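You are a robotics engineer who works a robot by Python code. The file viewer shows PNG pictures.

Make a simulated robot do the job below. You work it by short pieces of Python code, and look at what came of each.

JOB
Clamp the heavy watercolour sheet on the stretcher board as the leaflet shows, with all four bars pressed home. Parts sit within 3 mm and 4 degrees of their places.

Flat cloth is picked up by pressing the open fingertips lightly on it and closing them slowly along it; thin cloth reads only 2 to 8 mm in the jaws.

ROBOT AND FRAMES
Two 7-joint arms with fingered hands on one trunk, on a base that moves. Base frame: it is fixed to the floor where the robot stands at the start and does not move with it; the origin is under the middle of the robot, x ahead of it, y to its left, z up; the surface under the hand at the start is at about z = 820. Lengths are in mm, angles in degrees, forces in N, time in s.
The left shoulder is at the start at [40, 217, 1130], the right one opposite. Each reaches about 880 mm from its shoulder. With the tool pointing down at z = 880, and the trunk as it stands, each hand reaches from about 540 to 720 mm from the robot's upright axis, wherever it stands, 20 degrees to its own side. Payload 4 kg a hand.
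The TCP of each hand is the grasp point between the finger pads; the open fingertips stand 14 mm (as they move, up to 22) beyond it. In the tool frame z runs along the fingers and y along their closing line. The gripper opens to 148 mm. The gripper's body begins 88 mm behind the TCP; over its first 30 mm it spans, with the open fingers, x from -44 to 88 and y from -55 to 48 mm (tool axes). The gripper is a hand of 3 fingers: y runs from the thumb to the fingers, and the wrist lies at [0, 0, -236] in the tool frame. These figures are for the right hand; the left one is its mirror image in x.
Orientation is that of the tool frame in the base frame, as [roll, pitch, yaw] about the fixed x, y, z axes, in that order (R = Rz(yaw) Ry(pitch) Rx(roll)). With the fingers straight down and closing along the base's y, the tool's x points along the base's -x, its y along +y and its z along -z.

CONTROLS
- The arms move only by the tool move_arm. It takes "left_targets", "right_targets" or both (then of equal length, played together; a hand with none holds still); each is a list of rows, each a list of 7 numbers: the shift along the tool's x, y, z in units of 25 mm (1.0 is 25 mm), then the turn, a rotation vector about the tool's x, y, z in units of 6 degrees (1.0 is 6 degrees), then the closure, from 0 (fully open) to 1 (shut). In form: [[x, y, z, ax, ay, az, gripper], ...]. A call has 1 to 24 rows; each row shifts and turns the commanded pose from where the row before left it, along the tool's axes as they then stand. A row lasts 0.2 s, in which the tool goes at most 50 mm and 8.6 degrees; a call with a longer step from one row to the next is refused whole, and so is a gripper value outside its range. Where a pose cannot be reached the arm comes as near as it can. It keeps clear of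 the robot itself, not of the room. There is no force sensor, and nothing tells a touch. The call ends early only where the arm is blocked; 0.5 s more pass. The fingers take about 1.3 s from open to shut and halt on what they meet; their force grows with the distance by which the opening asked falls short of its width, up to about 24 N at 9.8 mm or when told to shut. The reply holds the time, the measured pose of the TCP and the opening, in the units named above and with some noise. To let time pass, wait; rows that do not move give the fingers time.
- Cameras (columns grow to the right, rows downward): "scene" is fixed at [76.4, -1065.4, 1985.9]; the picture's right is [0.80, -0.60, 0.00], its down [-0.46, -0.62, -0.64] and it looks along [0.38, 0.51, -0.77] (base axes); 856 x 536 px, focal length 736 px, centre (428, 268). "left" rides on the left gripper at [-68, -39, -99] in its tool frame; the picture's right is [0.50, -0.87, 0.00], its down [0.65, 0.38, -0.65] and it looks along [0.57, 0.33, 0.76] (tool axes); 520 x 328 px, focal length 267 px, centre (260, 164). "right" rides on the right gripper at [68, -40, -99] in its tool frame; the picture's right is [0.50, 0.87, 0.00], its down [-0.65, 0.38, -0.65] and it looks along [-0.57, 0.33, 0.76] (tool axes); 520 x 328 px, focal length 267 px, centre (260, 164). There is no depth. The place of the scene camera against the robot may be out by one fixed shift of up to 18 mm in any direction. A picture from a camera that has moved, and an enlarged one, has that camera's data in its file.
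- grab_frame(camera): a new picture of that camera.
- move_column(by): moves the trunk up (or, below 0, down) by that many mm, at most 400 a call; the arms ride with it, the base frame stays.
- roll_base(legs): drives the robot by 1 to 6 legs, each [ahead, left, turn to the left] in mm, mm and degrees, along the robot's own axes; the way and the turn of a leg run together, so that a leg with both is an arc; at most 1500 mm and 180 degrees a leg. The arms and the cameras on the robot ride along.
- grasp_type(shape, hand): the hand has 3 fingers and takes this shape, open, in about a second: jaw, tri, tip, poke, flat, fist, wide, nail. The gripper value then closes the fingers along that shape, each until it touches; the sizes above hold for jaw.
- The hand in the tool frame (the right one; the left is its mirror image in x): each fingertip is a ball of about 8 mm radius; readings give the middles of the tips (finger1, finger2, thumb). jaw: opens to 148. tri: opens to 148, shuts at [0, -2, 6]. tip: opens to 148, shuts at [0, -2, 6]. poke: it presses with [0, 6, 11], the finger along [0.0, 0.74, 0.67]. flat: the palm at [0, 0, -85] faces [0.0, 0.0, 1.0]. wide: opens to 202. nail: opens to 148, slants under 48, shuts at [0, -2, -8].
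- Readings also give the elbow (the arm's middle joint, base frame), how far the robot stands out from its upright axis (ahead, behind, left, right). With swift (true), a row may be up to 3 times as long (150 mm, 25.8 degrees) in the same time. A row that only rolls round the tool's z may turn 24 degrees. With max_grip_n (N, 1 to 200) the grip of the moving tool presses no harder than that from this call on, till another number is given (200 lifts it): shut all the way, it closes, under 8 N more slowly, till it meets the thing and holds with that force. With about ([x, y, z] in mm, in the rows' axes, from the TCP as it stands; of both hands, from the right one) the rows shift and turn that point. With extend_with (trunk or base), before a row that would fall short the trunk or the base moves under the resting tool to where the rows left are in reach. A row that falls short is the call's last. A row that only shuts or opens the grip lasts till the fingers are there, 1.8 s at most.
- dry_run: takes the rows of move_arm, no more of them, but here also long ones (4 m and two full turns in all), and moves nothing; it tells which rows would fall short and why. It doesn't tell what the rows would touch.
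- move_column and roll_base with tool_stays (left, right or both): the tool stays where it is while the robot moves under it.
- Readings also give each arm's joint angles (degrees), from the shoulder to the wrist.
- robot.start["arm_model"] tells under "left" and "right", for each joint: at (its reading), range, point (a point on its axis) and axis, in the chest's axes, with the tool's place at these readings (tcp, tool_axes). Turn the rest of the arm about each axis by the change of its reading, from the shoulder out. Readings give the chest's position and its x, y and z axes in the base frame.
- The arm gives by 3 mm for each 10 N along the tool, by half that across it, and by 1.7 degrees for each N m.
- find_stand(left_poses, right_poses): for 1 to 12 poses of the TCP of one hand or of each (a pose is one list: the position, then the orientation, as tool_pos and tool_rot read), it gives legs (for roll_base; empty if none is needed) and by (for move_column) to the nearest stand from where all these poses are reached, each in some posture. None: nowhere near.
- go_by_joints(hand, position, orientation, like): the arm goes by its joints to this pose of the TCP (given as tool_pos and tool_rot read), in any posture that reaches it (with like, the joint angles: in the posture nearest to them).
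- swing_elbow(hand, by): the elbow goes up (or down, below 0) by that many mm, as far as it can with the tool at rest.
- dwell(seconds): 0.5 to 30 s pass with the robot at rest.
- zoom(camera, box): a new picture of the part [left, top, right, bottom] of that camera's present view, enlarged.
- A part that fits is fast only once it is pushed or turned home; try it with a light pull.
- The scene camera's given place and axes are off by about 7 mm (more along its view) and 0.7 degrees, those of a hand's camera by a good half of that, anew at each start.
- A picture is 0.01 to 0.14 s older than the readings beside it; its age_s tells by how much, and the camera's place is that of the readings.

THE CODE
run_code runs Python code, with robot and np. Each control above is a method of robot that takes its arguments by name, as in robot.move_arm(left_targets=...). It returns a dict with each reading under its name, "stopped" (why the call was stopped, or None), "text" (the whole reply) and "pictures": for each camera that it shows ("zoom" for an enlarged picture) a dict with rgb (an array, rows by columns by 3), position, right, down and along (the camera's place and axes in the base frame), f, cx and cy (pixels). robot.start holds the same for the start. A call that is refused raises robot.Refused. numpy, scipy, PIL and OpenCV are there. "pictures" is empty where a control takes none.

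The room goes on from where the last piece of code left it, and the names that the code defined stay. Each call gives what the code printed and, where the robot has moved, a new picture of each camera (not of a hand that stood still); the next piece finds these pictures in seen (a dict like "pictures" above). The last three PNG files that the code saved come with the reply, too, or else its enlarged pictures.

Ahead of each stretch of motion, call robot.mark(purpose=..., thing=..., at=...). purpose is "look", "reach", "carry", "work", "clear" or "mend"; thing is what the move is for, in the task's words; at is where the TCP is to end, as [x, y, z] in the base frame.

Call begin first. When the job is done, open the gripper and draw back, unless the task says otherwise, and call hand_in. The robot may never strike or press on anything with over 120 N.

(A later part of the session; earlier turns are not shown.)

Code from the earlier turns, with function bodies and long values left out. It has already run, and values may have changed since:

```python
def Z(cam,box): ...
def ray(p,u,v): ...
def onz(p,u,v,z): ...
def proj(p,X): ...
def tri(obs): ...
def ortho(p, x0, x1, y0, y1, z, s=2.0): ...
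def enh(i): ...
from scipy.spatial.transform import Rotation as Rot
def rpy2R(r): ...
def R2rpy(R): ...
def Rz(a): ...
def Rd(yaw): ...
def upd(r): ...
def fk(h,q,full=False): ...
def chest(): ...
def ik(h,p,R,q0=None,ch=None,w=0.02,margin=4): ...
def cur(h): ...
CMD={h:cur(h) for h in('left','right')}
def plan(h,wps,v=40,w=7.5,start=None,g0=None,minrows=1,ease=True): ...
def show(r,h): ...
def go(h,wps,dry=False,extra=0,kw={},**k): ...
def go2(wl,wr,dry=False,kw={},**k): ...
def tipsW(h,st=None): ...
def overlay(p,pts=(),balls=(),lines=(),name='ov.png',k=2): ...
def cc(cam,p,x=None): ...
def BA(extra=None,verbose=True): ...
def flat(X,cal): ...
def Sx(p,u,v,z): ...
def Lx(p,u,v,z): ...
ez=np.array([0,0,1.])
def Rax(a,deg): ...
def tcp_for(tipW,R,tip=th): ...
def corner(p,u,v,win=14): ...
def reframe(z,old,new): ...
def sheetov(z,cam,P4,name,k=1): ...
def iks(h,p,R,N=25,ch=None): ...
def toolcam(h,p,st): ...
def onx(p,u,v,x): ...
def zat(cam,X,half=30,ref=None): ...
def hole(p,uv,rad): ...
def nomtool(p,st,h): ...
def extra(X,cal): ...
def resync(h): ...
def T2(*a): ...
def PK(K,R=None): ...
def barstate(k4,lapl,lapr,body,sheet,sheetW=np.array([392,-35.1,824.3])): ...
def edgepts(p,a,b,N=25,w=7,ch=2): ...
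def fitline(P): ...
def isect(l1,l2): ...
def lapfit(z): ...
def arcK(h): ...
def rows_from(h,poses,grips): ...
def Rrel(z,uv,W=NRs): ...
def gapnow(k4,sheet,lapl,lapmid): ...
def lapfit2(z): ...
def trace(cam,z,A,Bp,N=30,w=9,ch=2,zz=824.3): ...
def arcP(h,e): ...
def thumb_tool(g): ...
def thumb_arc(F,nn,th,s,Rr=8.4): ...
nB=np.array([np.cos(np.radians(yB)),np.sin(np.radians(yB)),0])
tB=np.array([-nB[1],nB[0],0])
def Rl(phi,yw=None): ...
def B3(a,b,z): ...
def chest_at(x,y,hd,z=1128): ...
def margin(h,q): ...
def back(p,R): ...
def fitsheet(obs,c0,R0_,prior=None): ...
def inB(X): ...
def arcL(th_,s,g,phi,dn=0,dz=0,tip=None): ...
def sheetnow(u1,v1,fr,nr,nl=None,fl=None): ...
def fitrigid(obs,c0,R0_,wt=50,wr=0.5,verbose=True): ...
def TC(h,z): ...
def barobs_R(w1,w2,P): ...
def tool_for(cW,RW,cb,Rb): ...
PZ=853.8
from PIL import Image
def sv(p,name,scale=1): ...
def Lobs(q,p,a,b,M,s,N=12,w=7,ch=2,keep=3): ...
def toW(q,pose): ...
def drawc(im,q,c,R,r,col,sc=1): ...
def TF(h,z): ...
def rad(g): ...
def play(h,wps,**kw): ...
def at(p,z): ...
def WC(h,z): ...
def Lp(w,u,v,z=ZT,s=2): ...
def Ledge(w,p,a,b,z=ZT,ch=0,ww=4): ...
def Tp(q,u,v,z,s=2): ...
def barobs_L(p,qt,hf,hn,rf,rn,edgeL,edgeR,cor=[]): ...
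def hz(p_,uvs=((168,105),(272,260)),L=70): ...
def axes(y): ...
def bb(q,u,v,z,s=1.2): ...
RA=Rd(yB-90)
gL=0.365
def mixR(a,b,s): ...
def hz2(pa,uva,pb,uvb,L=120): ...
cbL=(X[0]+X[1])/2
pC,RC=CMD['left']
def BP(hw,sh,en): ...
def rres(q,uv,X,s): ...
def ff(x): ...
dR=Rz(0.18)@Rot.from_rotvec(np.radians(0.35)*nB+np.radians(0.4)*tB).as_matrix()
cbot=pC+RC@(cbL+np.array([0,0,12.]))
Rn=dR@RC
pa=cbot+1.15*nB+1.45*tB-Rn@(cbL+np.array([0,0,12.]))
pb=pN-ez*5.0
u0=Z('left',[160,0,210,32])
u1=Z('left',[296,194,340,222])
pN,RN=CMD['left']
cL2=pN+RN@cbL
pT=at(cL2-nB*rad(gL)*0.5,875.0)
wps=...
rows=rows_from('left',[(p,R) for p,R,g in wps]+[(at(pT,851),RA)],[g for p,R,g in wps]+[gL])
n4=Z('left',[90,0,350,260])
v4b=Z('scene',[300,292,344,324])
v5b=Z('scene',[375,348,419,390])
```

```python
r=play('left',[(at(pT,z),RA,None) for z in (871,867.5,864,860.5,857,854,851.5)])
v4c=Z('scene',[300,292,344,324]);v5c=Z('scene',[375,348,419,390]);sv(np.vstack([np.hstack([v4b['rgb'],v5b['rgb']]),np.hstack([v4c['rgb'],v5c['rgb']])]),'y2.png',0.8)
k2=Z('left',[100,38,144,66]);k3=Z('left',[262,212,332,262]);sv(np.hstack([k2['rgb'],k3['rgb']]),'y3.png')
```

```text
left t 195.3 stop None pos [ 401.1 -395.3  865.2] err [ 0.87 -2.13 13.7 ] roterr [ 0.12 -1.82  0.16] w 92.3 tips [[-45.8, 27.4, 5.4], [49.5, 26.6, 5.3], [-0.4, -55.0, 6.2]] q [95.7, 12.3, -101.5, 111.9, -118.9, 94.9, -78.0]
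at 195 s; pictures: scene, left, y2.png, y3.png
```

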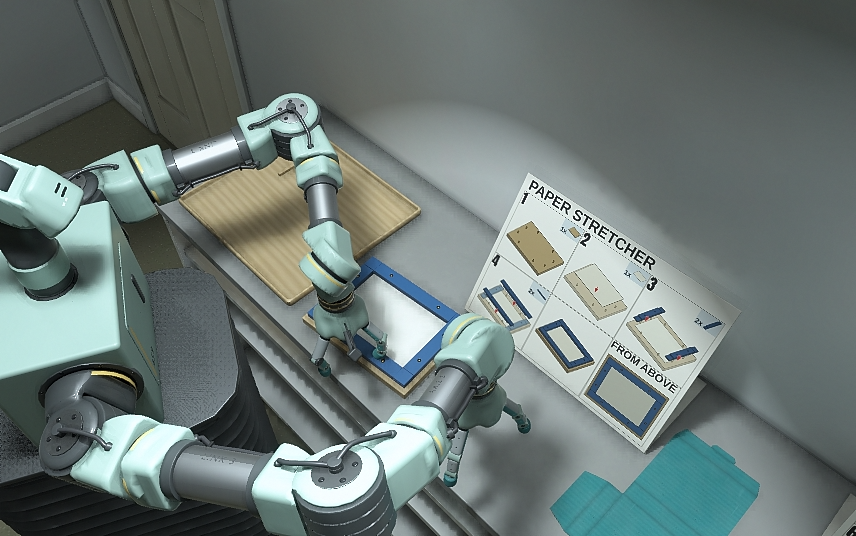

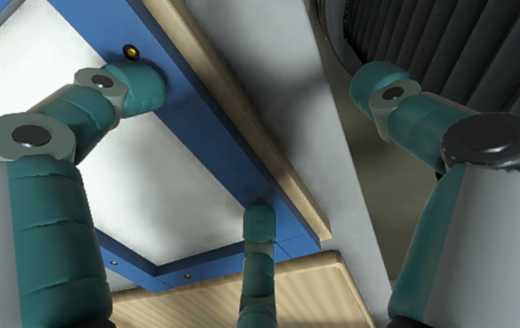

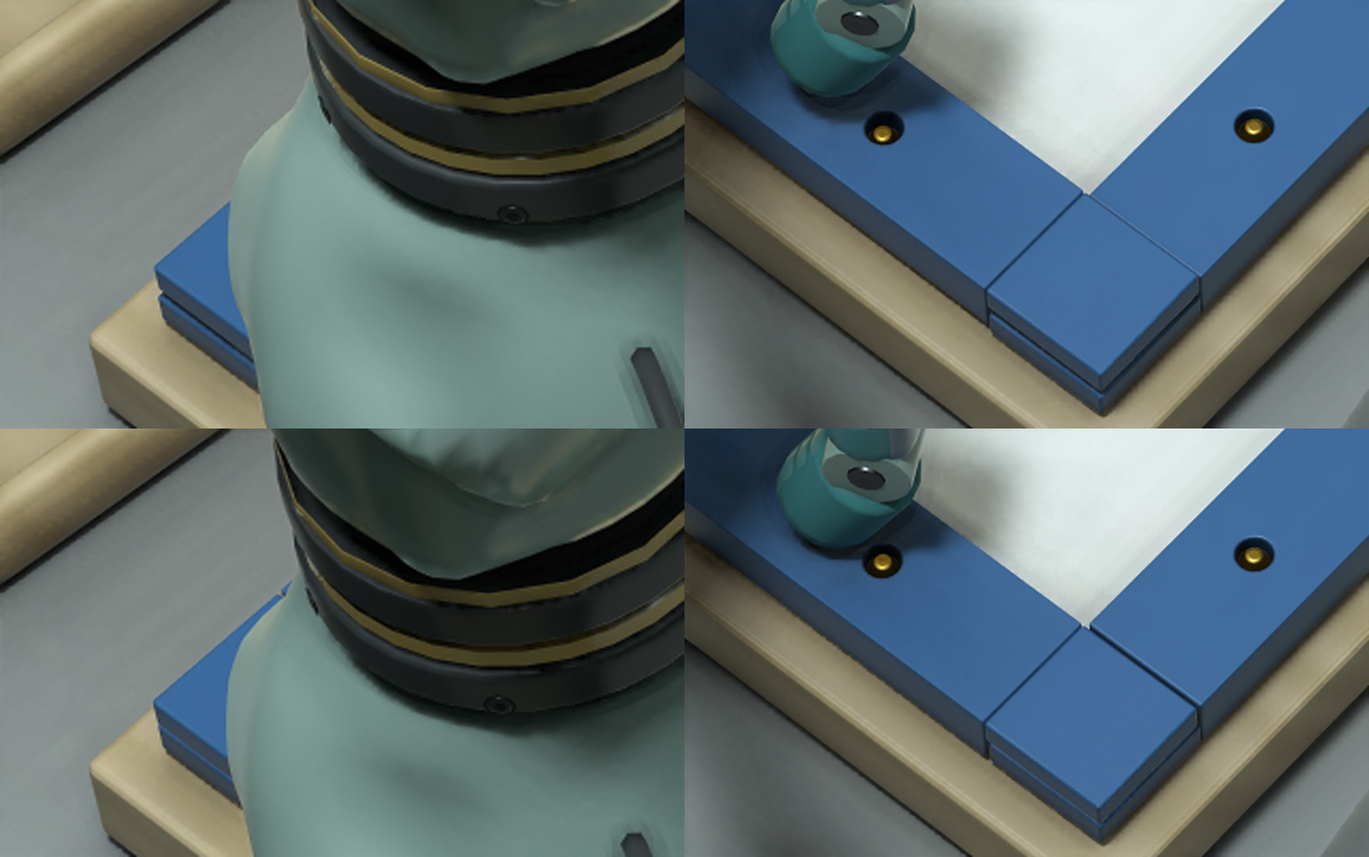

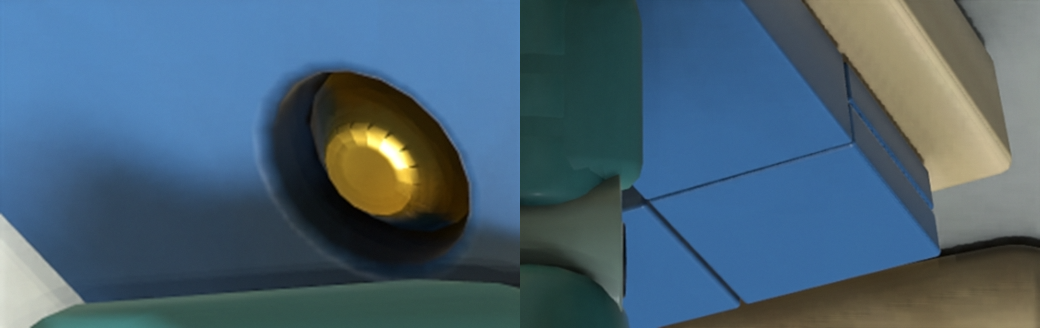

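```python
pk=np.array([440.,-110.,960.])
robot.mark(purpose='clear',thing='stretcher frame',at=[float(x_) for x_ in pk])
wps=[(at(pT,872),RA,gL),(at(pT*0.95+pk*0.05,905),RA,0.3),(at(pT*0.5+pk*0.5,950),Rd(-62),0.12),(pk,Rd(-48),0.0)]
r=go('left',wps,v=36,dry=True)
if 'every row is in reach' in r['text']:
    r=go('left',wps,v=36)
sB=Z('scene',[295,245,475,400]);sv(sB,'y2.png',1.4)
```

```text
12 every row is in reach
left fingertips at the last pose, as now bent (base frame): [[491.0, -128.0, 955.0], [427.0, -57.0, 954.0], [399.0, -149.0, 953.0]]
left t 199.1 stop None pos [ 440.  -111.2  959.8] err [ 0.  -1.2 -0.2] roterr [ 0. -0. -0.] w 147.0 tips [[-71.2, 41.2, 6.0], [71.5, 40.1, 5.6], [0.3, -81.6, 6.0]] q [112.1, 62.7, -101.5, 134.3, -111.8, 108.0, -84.0]
at 199 s; pictures: scene, left, y2.png
```

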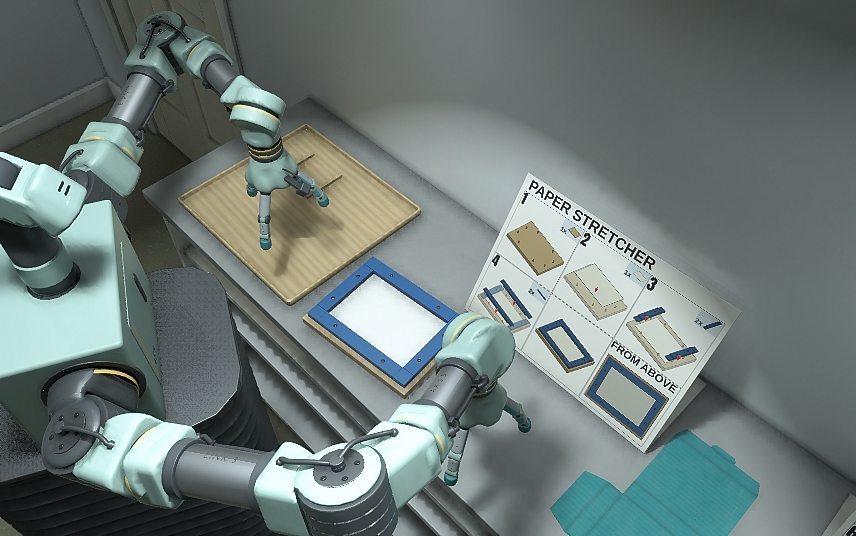

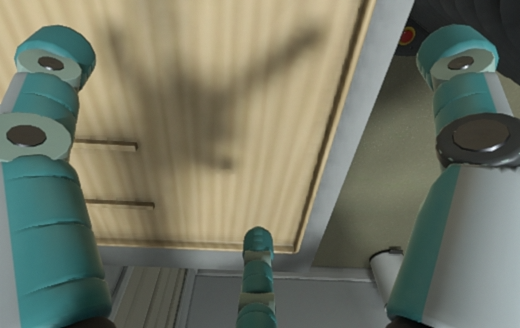

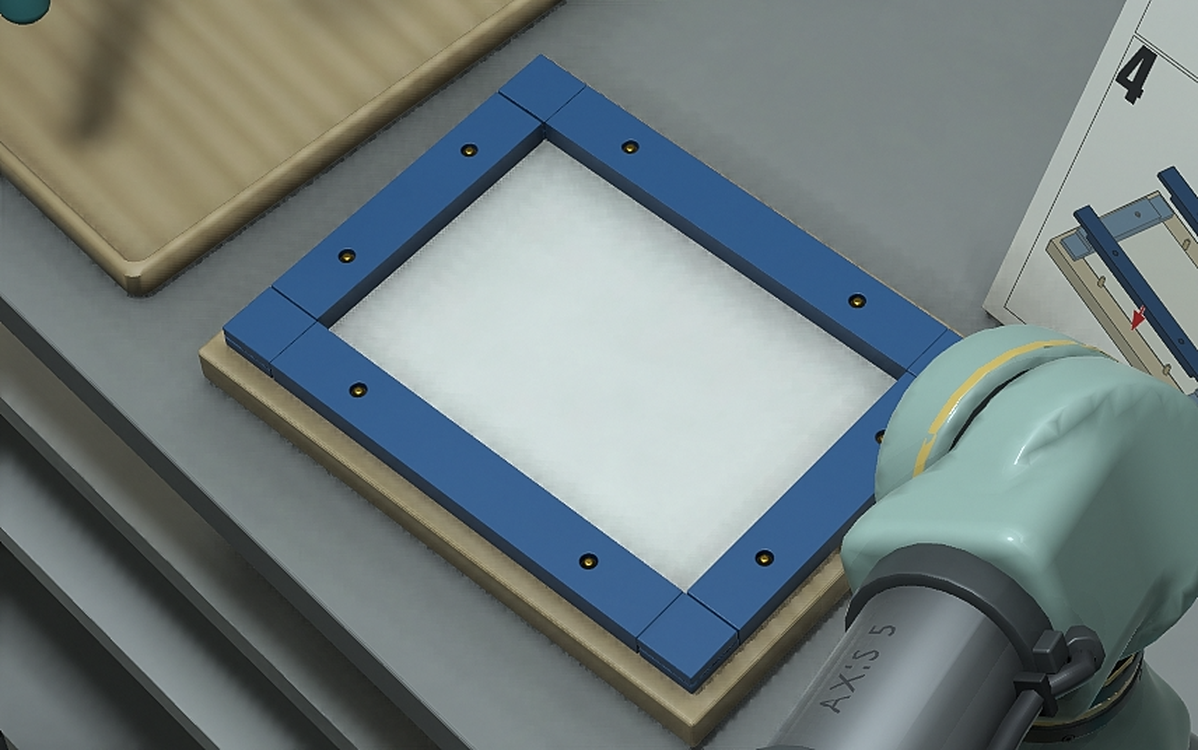

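```python
qs=cc('scene',robot.grab_frame(camera='scene')['pictures']['scene'])
ims=[]
for n_,t_ in [(-78,60),(-78,-60),(-35,108.5),(35,108.5),(78,60),(78,-60),(-35,-108.6),(35,-108.6)]:
    u,v=proj(qs,B3(n_+0.3,t_+0.5,PZ));z_=Z('scene',[int(u-22),int(v-14),int(u+22),int(v+14)])
    uu,vv=proj(cc('scene',z_),B3(n_+0.3,t_+0.5,PZ));ims.append(np.array(Image.fromarray(z_['rgb']).crop((int(uu-60),int(vv-60),int(uu+60),int(vv+60))).resize((300,300),Image.LANCZOS)))
sv(np.vstack([np.hstack(ims[:4]),np.hstack(ims[4:])]),'y1.png')
sv(Z('scene',[460,165,750,460]),'y2.png',1.4)
a=robot.start['pictures']['scene']['rgb'];b=qs['rgb'];sv(np.hstack([a[90:536,130:800],b[90:536,130:800]]),'y3.png')
```

```text
at 199 s; pictures: y1.png, y2.png, y3.png
```

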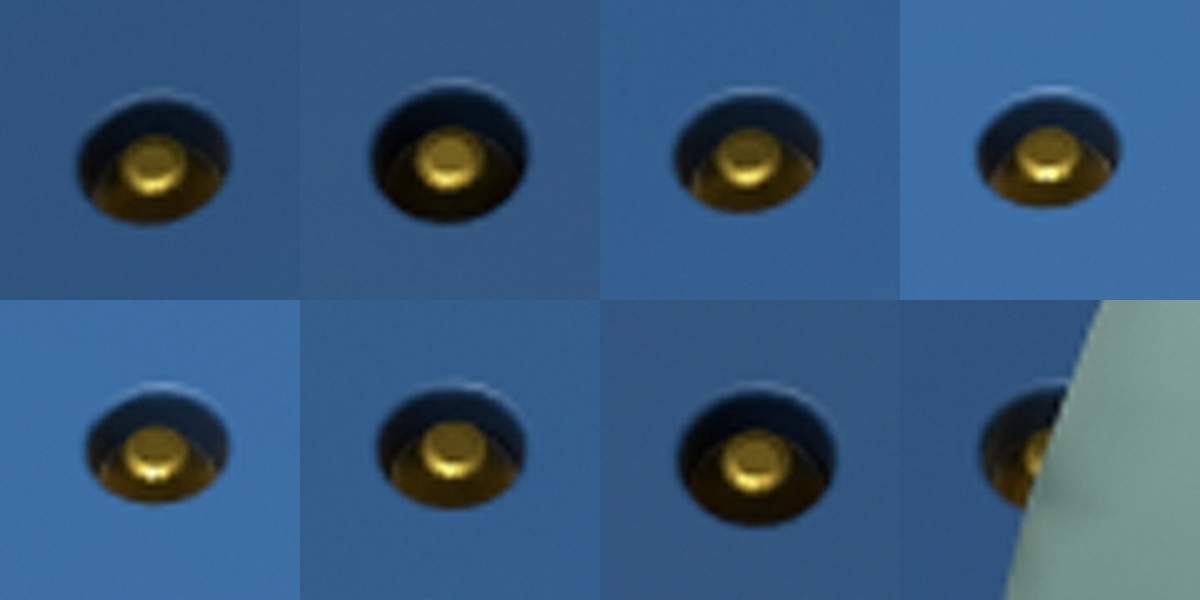

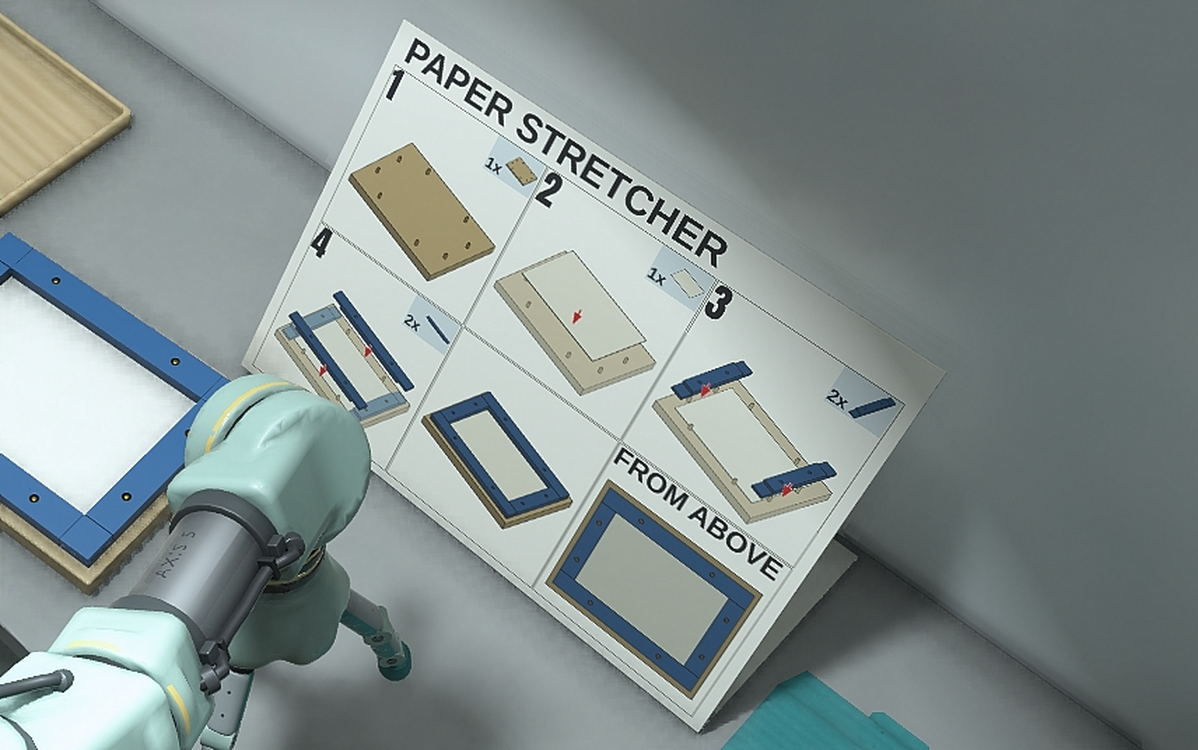

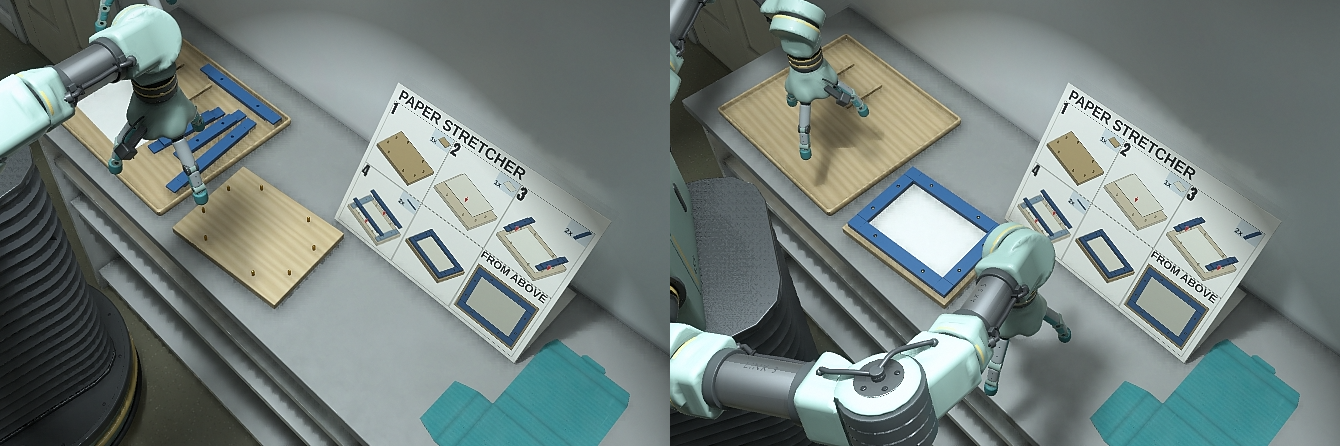

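Request:
hand_in()

```text
Handed in.
```

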